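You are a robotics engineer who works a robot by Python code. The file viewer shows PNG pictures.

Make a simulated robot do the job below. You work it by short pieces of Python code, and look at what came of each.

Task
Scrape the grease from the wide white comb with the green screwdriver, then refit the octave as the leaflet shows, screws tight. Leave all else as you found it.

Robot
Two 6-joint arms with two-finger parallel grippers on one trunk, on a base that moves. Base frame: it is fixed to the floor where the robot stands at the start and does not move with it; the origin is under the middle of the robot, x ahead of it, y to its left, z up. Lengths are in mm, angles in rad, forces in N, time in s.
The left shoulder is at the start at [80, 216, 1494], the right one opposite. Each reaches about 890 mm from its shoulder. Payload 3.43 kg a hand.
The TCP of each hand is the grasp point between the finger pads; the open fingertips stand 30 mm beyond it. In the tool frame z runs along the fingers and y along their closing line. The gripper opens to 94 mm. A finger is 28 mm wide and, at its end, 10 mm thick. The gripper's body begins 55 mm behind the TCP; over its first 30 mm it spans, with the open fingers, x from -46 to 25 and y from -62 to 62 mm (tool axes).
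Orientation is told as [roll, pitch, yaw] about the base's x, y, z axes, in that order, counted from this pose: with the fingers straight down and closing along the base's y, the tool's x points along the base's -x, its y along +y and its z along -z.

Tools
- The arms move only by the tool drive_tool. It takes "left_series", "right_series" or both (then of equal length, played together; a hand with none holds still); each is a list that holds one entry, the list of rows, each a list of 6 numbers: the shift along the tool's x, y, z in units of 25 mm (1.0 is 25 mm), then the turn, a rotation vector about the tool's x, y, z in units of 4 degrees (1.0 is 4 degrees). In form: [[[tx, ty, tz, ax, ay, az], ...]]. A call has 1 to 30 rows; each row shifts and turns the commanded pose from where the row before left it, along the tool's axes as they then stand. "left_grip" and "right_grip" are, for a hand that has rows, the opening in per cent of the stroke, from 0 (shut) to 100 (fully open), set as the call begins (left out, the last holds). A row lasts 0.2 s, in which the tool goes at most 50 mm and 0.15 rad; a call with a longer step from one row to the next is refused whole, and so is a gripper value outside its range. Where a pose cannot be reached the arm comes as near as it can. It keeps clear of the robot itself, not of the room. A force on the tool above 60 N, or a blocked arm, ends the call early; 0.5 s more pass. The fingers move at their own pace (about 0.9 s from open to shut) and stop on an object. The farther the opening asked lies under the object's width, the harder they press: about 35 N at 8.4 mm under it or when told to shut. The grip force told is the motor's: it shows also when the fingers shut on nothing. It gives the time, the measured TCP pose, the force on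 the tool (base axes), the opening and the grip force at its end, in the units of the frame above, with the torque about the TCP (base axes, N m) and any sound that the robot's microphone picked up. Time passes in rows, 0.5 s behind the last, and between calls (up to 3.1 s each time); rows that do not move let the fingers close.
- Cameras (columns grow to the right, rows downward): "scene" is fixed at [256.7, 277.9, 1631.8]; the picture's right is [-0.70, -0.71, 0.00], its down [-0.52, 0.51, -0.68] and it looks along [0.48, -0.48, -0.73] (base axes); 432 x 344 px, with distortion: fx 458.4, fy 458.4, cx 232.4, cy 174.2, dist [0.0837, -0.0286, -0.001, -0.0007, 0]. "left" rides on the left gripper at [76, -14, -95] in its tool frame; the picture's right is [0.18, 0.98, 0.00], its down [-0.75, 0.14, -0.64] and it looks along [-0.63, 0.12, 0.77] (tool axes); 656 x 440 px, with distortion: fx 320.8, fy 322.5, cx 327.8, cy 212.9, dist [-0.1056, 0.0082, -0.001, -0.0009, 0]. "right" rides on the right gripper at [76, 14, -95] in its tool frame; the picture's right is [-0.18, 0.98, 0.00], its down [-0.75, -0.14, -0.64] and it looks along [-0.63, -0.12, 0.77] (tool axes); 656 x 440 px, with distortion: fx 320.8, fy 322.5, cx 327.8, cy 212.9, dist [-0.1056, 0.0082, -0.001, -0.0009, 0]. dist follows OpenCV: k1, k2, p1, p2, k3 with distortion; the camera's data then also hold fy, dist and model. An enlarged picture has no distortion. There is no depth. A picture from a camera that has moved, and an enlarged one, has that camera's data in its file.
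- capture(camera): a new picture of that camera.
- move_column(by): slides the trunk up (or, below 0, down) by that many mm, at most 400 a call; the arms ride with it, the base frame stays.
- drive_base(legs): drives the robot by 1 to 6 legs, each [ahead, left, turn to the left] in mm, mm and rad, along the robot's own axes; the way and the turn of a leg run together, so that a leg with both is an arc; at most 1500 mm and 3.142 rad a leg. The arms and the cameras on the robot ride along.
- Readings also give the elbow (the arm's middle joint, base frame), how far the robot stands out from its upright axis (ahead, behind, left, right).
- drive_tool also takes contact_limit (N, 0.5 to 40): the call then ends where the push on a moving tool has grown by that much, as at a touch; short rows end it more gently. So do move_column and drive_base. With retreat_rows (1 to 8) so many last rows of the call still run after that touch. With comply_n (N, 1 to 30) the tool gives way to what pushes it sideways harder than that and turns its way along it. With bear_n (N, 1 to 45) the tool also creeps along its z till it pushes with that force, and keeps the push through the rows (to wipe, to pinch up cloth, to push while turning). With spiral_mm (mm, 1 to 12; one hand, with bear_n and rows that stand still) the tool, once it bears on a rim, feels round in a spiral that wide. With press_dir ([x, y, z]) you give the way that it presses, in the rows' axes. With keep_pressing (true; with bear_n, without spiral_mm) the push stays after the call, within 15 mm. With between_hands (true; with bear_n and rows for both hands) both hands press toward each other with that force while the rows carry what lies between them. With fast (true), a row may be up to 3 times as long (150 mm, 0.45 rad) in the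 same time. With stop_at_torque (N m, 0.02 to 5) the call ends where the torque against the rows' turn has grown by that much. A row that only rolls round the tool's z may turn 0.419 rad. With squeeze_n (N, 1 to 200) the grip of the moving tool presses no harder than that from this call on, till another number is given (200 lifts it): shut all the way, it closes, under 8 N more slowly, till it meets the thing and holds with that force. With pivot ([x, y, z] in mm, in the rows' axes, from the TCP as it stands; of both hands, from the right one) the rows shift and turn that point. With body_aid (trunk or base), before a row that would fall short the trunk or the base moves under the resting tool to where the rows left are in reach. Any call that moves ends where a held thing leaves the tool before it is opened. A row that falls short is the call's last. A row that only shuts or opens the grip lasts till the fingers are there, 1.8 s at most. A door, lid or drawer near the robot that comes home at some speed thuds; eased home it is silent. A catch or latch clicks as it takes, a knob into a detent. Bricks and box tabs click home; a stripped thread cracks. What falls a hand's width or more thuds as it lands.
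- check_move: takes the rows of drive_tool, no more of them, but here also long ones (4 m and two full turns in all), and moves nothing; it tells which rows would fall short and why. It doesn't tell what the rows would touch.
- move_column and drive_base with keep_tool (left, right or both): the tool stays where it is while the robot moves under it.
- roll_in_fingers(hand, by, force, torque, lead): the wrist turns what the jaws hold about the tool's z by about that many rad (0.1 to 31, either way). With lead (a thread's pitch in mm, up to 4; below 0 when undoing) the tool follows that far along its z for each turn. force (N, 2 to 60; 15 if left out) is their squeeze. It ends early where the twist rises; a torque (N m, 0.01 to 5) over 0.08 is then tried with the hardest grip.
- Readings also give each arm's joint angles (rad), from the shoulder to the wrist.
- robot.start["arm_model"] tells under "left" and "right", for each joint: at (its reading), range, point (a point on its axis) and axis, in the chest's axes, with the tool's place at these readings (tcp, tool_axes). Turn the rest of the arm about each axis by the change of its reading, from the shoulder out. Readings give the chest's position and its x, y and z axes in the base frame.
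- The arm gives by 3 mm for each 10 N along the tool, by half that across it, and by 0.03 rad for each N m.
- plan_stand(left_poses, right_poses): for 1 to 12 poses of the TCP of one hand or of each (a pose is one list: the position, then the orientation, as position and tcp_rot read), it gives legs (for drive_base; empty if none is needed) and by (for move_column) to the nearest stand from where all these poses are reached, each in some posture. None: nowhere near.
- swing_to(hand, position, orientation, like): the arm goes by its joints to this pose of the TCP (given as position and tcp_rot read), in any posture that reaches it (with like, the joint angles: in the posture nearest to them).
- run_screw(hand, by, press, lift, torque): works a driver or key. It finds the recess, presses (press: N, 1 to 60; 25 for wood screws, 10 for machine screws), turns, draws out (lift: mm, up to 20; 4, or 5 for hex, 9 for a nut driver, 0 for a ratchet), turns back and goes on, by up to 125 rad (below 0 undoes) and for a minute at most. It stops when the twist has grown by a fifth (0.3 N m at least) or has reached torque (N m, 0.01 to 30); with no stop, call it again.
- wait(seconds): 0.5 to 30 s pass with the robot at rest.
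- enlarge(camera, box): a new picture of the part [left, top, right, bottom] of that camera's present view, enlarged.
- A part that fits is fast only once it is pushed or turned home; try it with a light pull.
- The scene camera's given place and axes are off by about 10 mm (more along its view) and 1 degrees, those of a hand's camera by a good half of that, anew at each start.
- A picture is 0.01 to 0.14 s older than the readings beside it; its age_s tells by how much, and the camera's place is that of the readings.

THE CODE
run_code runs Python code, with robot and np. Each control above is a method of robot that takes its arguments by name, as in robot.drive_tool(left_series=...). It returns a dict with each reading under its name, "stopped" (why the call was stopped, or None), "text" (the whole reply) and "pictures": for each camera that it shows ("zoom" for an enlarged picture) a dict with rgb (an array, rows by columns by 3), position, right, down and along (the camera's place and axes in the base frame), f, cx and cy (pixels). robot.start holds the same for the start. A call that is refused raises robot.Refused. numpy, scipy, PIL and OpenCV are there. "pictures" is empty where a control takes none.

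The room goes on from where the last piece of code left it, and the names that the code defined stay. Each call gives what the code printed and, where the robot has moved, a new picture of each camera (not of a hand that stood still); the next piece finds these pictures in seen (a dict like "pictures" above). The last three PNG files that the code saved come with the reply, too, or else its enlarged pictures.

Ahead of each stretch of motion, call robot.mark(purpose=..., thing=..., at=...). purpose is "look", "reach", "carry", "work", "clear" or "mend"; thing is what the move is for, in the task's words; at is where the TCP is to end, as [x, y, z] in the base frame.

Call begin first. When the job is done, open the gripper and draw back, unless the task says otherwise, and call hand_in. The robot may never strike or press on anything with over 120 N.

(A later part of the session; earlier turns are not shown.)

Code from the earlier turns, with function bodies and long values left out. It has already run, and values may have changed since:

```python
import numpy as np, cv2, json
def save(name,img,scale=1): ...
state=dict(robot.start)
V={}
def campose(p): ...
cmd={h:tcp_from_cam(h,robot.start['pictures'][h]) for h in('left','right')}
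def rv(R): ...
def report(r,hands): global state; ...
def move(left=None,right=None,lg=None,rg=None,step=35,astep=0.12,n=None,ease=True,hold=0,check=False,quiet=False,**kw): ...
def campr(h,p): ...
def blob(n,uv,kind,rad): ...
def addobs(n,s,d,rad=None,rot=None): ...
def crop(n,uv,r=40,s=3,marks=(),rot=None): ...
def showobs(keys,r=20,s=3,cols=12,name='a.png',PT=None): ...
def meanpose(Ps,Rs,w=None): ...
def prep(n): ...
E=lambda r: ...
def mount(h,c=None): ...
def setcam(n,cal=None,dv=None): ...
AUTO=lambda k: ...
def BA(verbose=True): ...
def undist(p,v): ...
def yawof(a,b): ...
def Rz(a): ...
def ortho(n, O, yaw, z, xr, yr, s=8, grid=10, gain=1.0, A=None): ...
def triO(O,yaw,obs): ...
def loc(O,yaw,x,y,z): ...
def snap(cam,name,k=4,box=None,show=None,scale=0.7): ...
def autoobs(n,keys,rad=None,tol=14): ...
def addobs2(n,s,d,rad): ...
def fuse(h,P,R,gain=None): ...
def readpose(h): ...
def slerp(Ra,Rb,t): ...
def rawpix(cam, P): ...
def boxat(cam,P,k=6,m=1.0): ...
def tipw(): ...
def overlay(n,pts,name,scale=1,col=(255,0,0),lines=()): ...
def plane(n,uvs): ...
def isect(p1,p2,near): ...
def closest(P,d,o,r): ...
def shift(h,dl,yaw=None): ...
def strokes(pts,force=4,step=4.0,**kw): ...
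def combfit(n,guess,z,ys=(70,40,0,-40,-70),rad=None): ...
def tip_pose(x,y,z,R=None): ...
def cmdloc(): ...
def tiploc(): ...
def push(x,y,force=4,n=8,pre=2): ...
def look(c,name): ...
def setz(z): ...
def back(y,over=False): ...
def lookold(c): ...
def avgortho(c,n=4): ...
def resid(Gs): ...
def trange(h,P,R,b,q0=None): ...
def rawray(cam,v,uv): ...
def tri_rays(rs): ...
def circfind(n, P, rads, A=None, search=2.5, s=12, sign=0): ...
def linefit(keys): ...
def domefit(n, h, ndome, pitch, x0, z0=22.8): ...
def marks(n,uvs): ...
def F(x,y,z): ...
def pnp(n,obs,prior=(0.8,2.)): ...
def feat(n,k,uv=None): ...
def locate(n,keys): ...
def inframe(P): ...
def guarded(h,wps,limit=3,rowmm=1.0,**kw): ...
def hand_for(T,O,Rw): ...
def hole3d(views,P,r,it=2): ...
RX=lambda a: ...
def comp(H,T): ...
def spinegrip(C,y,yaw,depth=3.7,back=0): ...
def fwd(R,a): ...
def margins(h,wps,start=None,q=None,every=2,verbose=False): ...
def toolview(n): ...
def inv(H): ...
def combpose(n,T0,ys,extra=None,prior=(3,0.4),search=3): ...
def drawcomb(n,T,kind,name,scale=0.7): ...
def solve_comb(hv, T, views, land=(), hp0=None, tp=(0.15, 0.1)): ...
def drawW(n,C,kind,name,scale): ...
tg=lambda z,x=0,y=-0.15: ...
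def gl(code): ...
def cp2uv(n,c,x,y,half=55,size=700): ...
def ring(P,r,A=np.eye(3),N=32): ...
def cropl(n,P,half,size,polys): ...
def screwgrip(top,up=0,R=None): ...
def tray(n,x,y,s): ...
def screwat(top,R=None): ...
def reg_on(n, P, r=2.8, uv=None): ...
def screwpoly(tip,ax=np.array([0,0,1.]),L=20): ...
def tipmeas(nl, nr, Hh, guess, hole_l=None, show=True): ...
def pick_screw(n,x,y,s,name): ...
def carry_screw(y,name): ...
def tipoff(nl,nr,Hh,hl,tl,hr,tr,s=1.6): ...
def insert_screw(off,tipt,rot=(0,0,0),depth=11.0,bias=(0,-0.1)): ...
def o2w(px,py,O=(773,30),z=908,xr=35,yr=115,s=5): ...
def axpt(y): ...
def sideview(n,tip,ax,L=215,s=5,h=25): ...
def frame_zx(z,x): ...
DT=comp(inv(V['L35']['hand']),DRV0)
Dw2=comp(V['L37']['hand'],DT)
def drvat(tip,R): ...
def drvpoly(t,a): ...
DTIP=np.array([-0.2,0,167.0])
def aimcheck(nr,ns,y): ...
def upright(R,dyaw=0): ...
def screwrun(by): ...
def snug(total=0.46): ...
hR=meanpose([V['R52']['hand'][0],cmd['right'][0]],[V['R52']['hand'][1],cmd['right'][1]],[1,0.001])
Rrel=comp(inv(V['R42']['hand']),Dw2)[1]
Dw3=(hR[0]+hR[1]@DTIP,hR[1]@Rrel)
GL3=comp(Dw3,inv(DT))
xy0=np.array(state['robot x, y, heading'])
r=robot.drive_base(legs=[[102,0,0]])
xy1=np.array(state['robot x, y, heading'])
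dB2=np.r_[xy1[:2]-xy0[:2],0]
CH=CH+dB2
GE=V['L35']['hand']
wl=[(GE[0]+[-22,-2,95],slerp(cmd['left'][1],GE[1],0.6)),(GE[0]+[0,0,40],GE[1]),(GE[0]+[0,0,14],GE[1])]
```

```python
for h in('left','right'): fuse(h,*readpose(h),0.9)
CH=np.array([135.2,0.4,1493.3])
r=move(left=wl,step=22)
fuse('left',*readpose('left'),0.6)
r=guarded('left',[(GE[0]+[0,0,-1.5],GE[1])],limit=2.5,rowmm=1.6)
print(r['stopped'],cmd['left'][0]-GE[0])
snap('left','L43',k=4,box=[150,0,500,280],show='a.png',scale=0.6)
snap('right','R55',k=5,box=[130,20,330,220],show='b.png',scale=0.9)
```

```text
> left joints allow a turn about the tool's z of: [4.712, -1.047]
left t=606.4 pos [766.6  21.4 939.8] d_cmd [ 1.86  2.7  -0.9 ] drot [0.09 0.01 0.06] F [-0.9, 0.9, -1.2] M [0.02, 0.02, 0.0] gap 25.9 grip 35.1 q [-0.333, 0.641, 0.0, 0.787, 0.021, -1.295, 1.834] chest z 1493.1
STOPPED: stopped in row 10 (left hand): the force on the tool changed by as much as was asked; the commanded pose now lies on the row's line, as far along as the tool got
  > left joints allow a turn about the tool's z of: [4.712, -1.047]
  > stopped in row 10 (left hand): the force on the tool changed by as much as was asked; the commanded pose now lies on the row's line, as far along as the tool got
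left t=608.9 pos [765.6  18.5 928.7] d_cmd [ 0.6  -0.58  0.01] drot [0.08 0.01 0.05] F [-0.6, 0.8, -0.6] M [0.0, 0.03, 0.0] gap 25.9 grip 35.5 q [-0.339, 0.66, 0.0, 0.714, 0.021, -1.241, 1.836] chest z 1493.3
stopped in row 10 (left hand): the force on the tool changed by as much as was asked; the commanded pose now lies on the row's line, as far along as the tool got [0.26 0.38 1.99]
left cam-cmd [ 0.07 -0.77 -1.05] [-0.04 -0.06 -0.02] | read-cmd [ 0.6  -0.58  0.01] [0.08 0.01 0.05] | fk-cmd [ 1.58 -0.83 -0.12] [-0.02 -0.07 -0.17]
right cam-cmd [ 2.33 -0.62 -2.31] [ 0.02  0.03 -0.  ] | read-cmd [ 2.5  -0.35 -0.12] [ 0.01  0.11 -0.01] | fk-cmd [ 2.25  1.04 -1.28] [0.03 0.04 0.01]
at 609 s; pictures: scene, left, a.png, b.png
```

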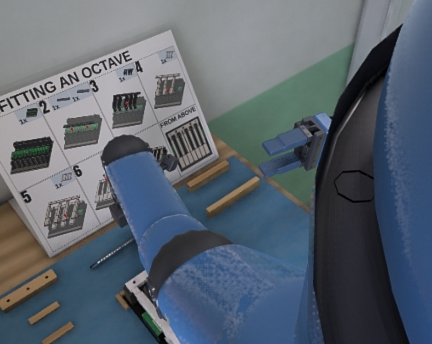

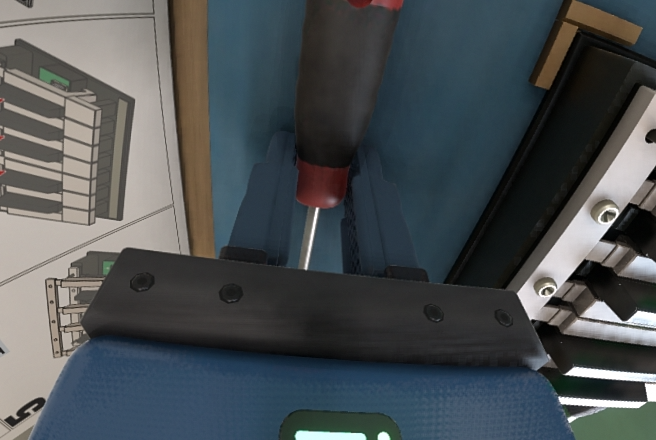

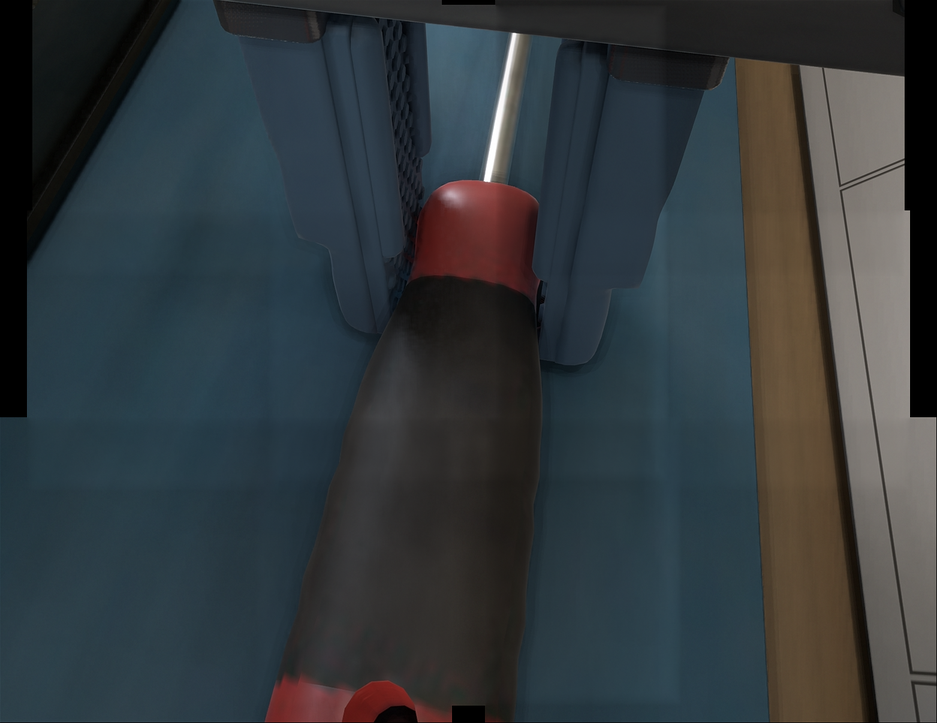

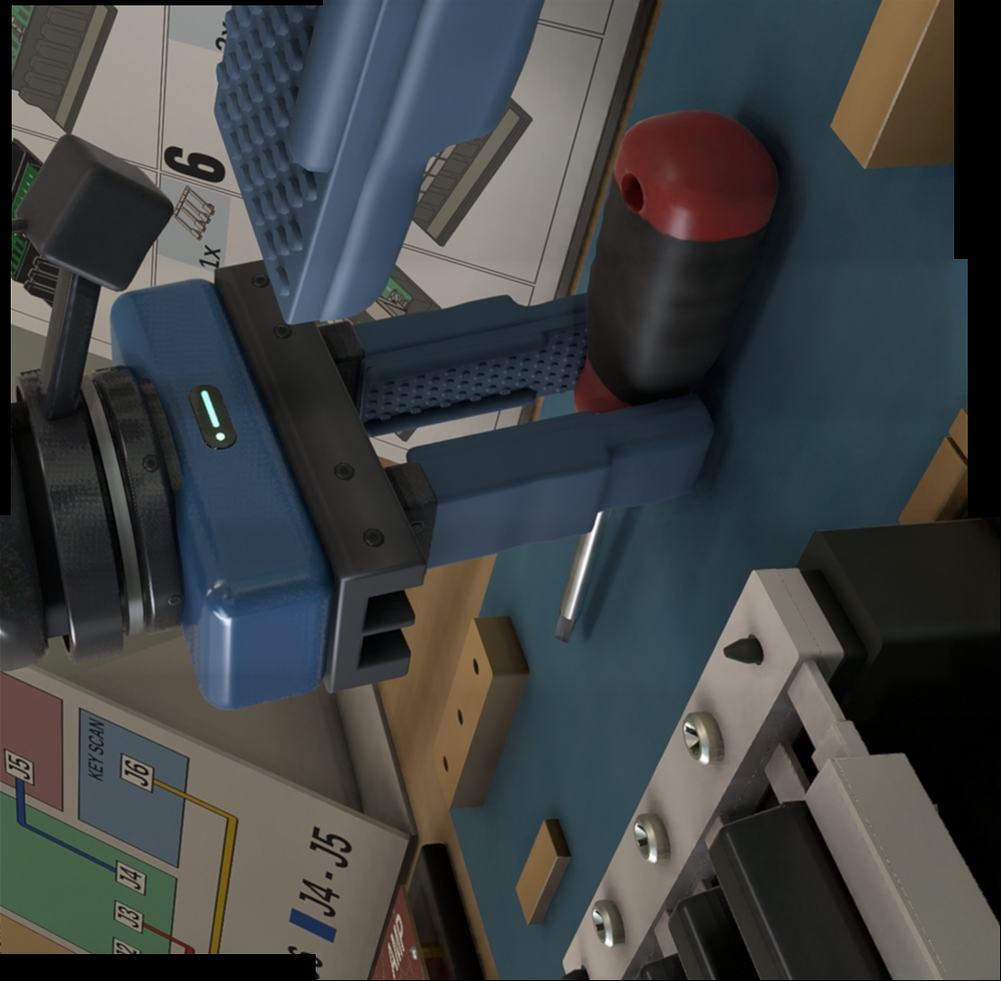

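```python
Pl,Rl=cmd['left']; LP=(np.array([660,290,1070.]),Rz(-25)@fwd(Rl,5))
wl=[(Pl-Rl[:,2]*45,Rl),(Pl+[-30,60,100],Rl),LP]; margins('left',wl)
robot.mark(purpose="clear",thing="red screwdriver",at=[float(v) for v in LP[0]])
r=move(left=[cmd['left']],n=1,lg=42,quiet=True); print(r['left_finger_gap'])
r=move(left=wl,step=28)
snap('scene','S40',k=4,show='a.png',scale=0.8)
snap('right','R56',k=5,box=[0,0,330,220],show='b.png',scale=0.8)
save('c.png',V['S0']['rgb'],0.8)
```

```text
left err 0.0 min [-0.34  0.25  0.    0.81  0.02 -1.94  0.9 ] max [ 0.25  0.63  0.    1.82  0.19 -1.3   1.84]
39.6
  > left joints allow a turn about the tool's z of: [3.84, -2.094]
left t=613.2 pos [ 660.5  290.7 1067.3] d_cmd [ 0.5  0.7 -2.7] drot [-0.29 -0.08 -0.18] F [0.3, 0.5, -0.6] M [-0.01, -0.01, 0.02] gap 39.6 grip 0.1 q [0.25, 0.251, 0.0, 1.81, 0.195, -1.936, 0.895] chest z 1494.3
right cam-cmd [ 1.84 -0.42 -1.98] [ 0.01  0.   -0.  ] | read-cmd [ 1.2   1.35 -0.52] [ 0.01  0.11 -0.01] | fk-cmd [ 1.65  2.54 -0.28] [0.03 0.04 0.01]
at 613 s; pictures: scene, left, a.png, b.png, c.png
```

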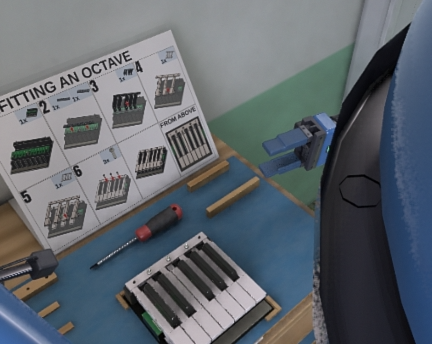

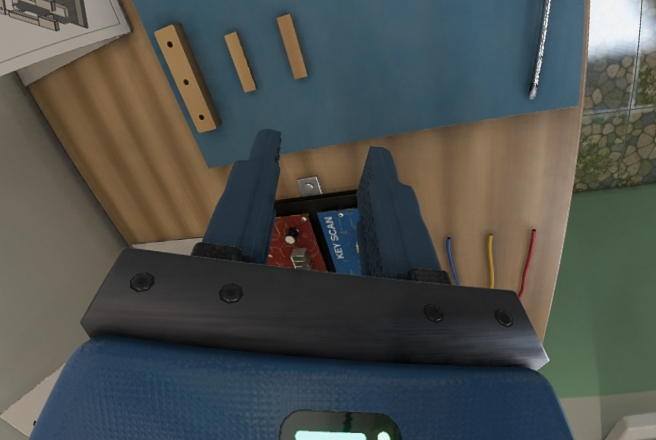

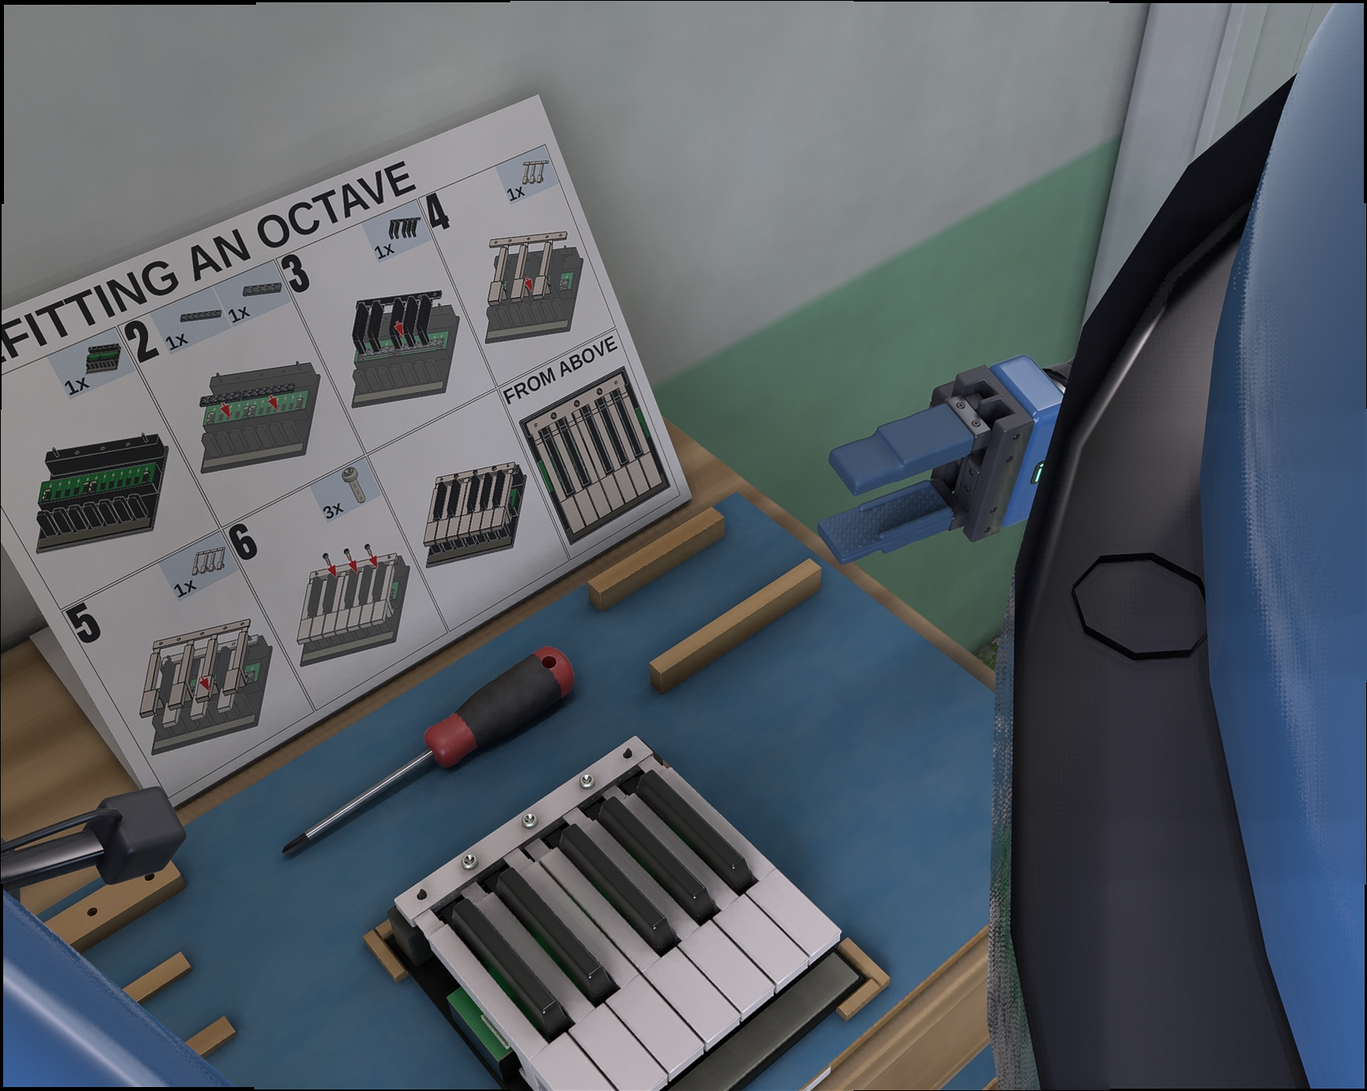

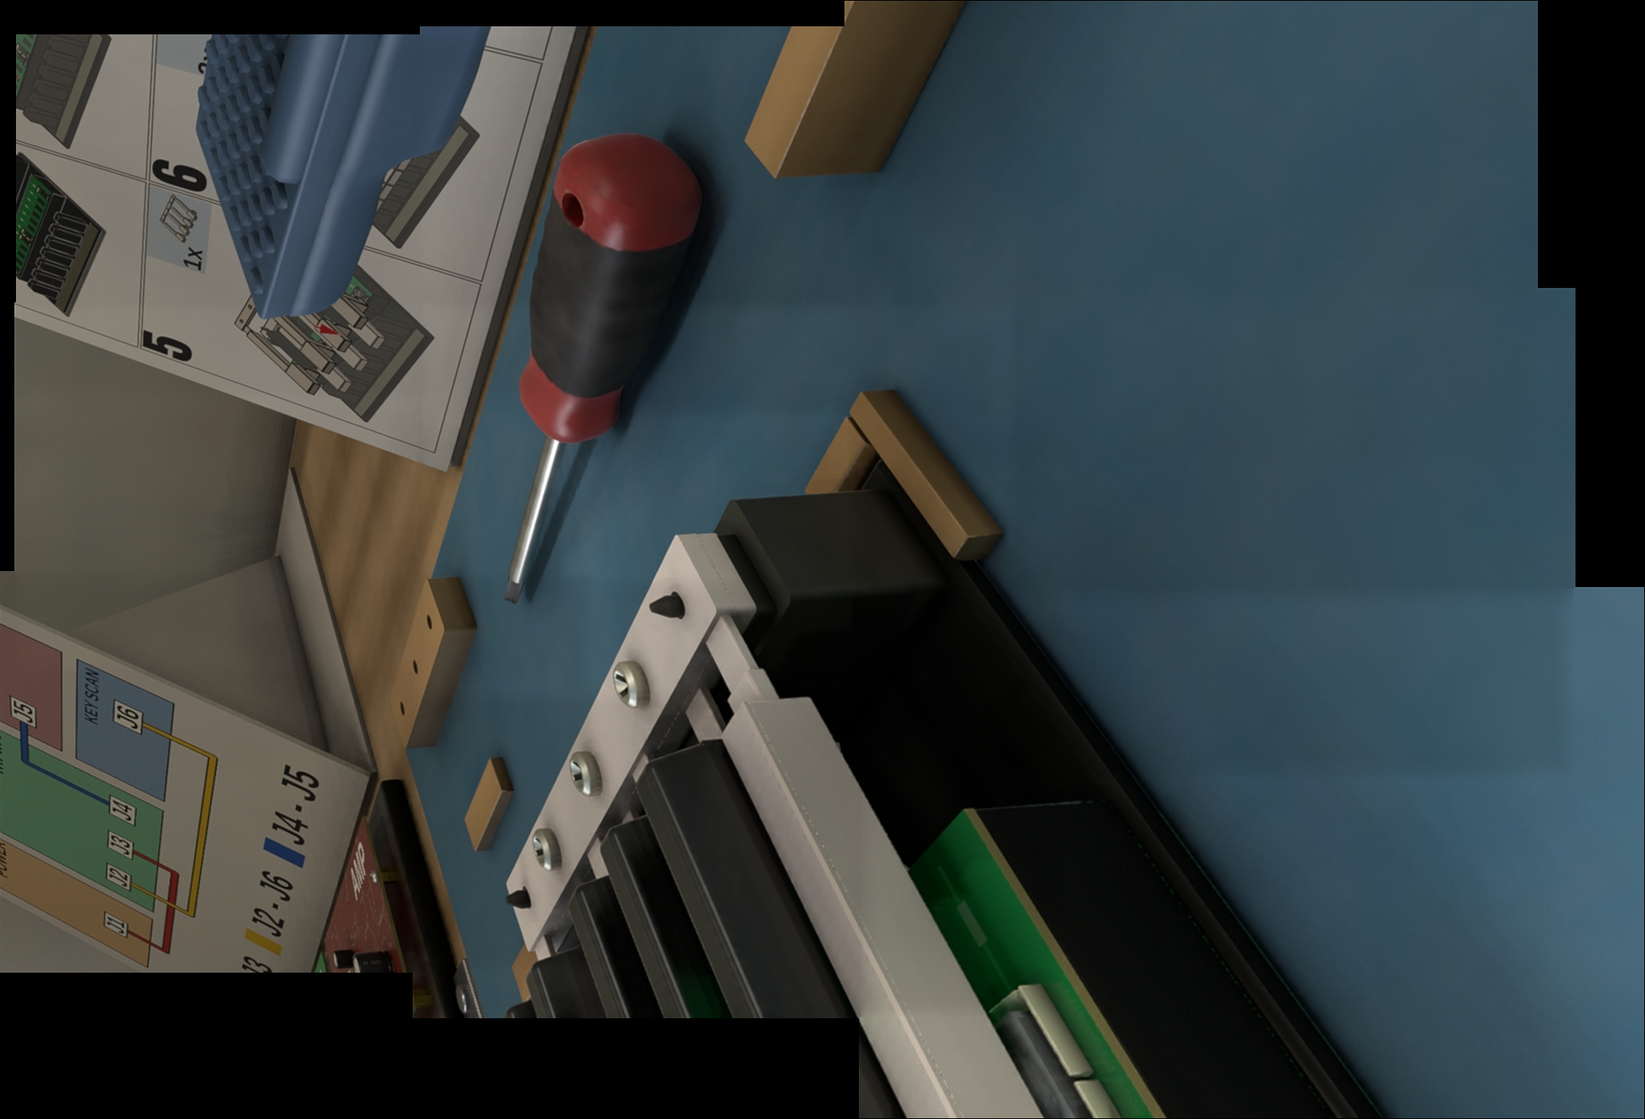

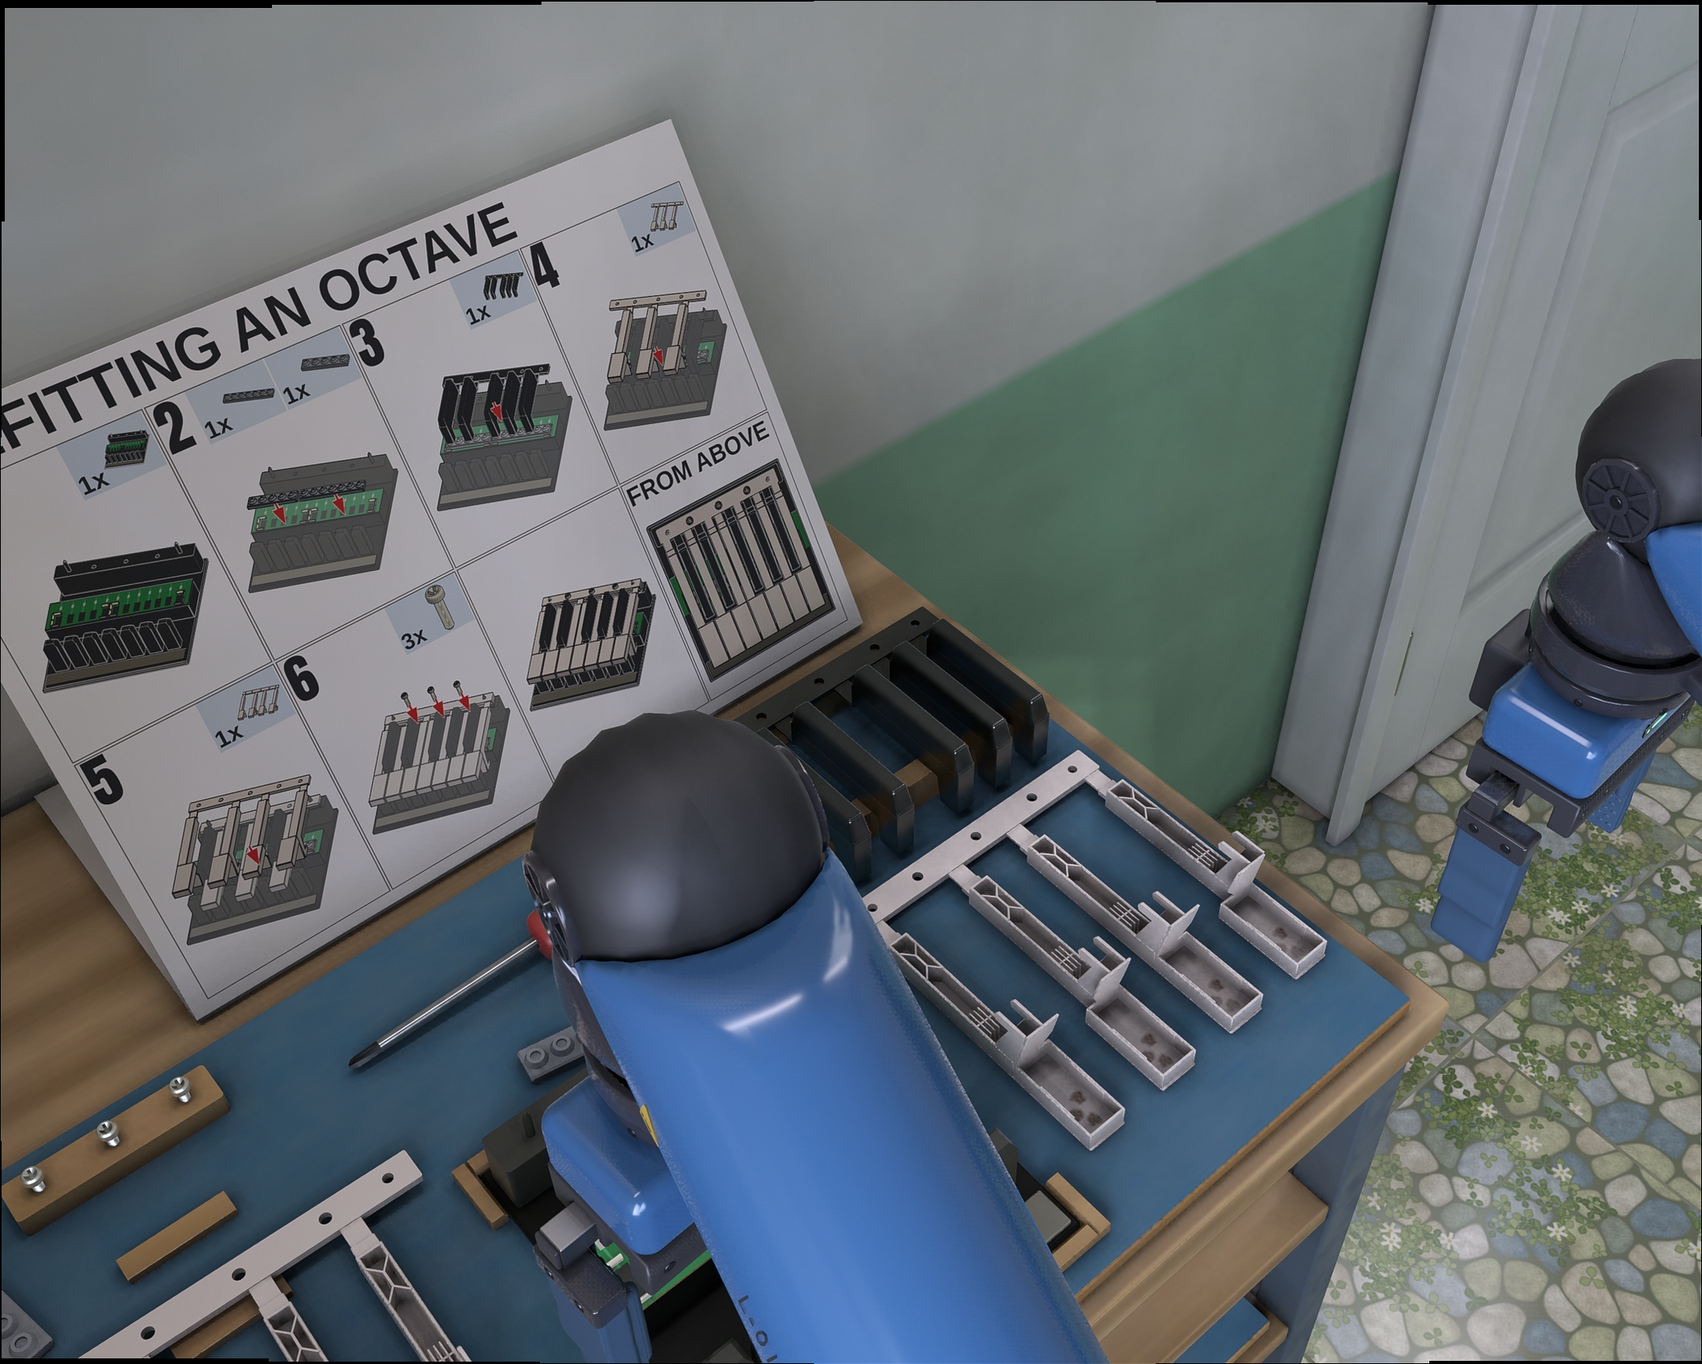

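Request:
hand_in()

```text
Handed in.
```

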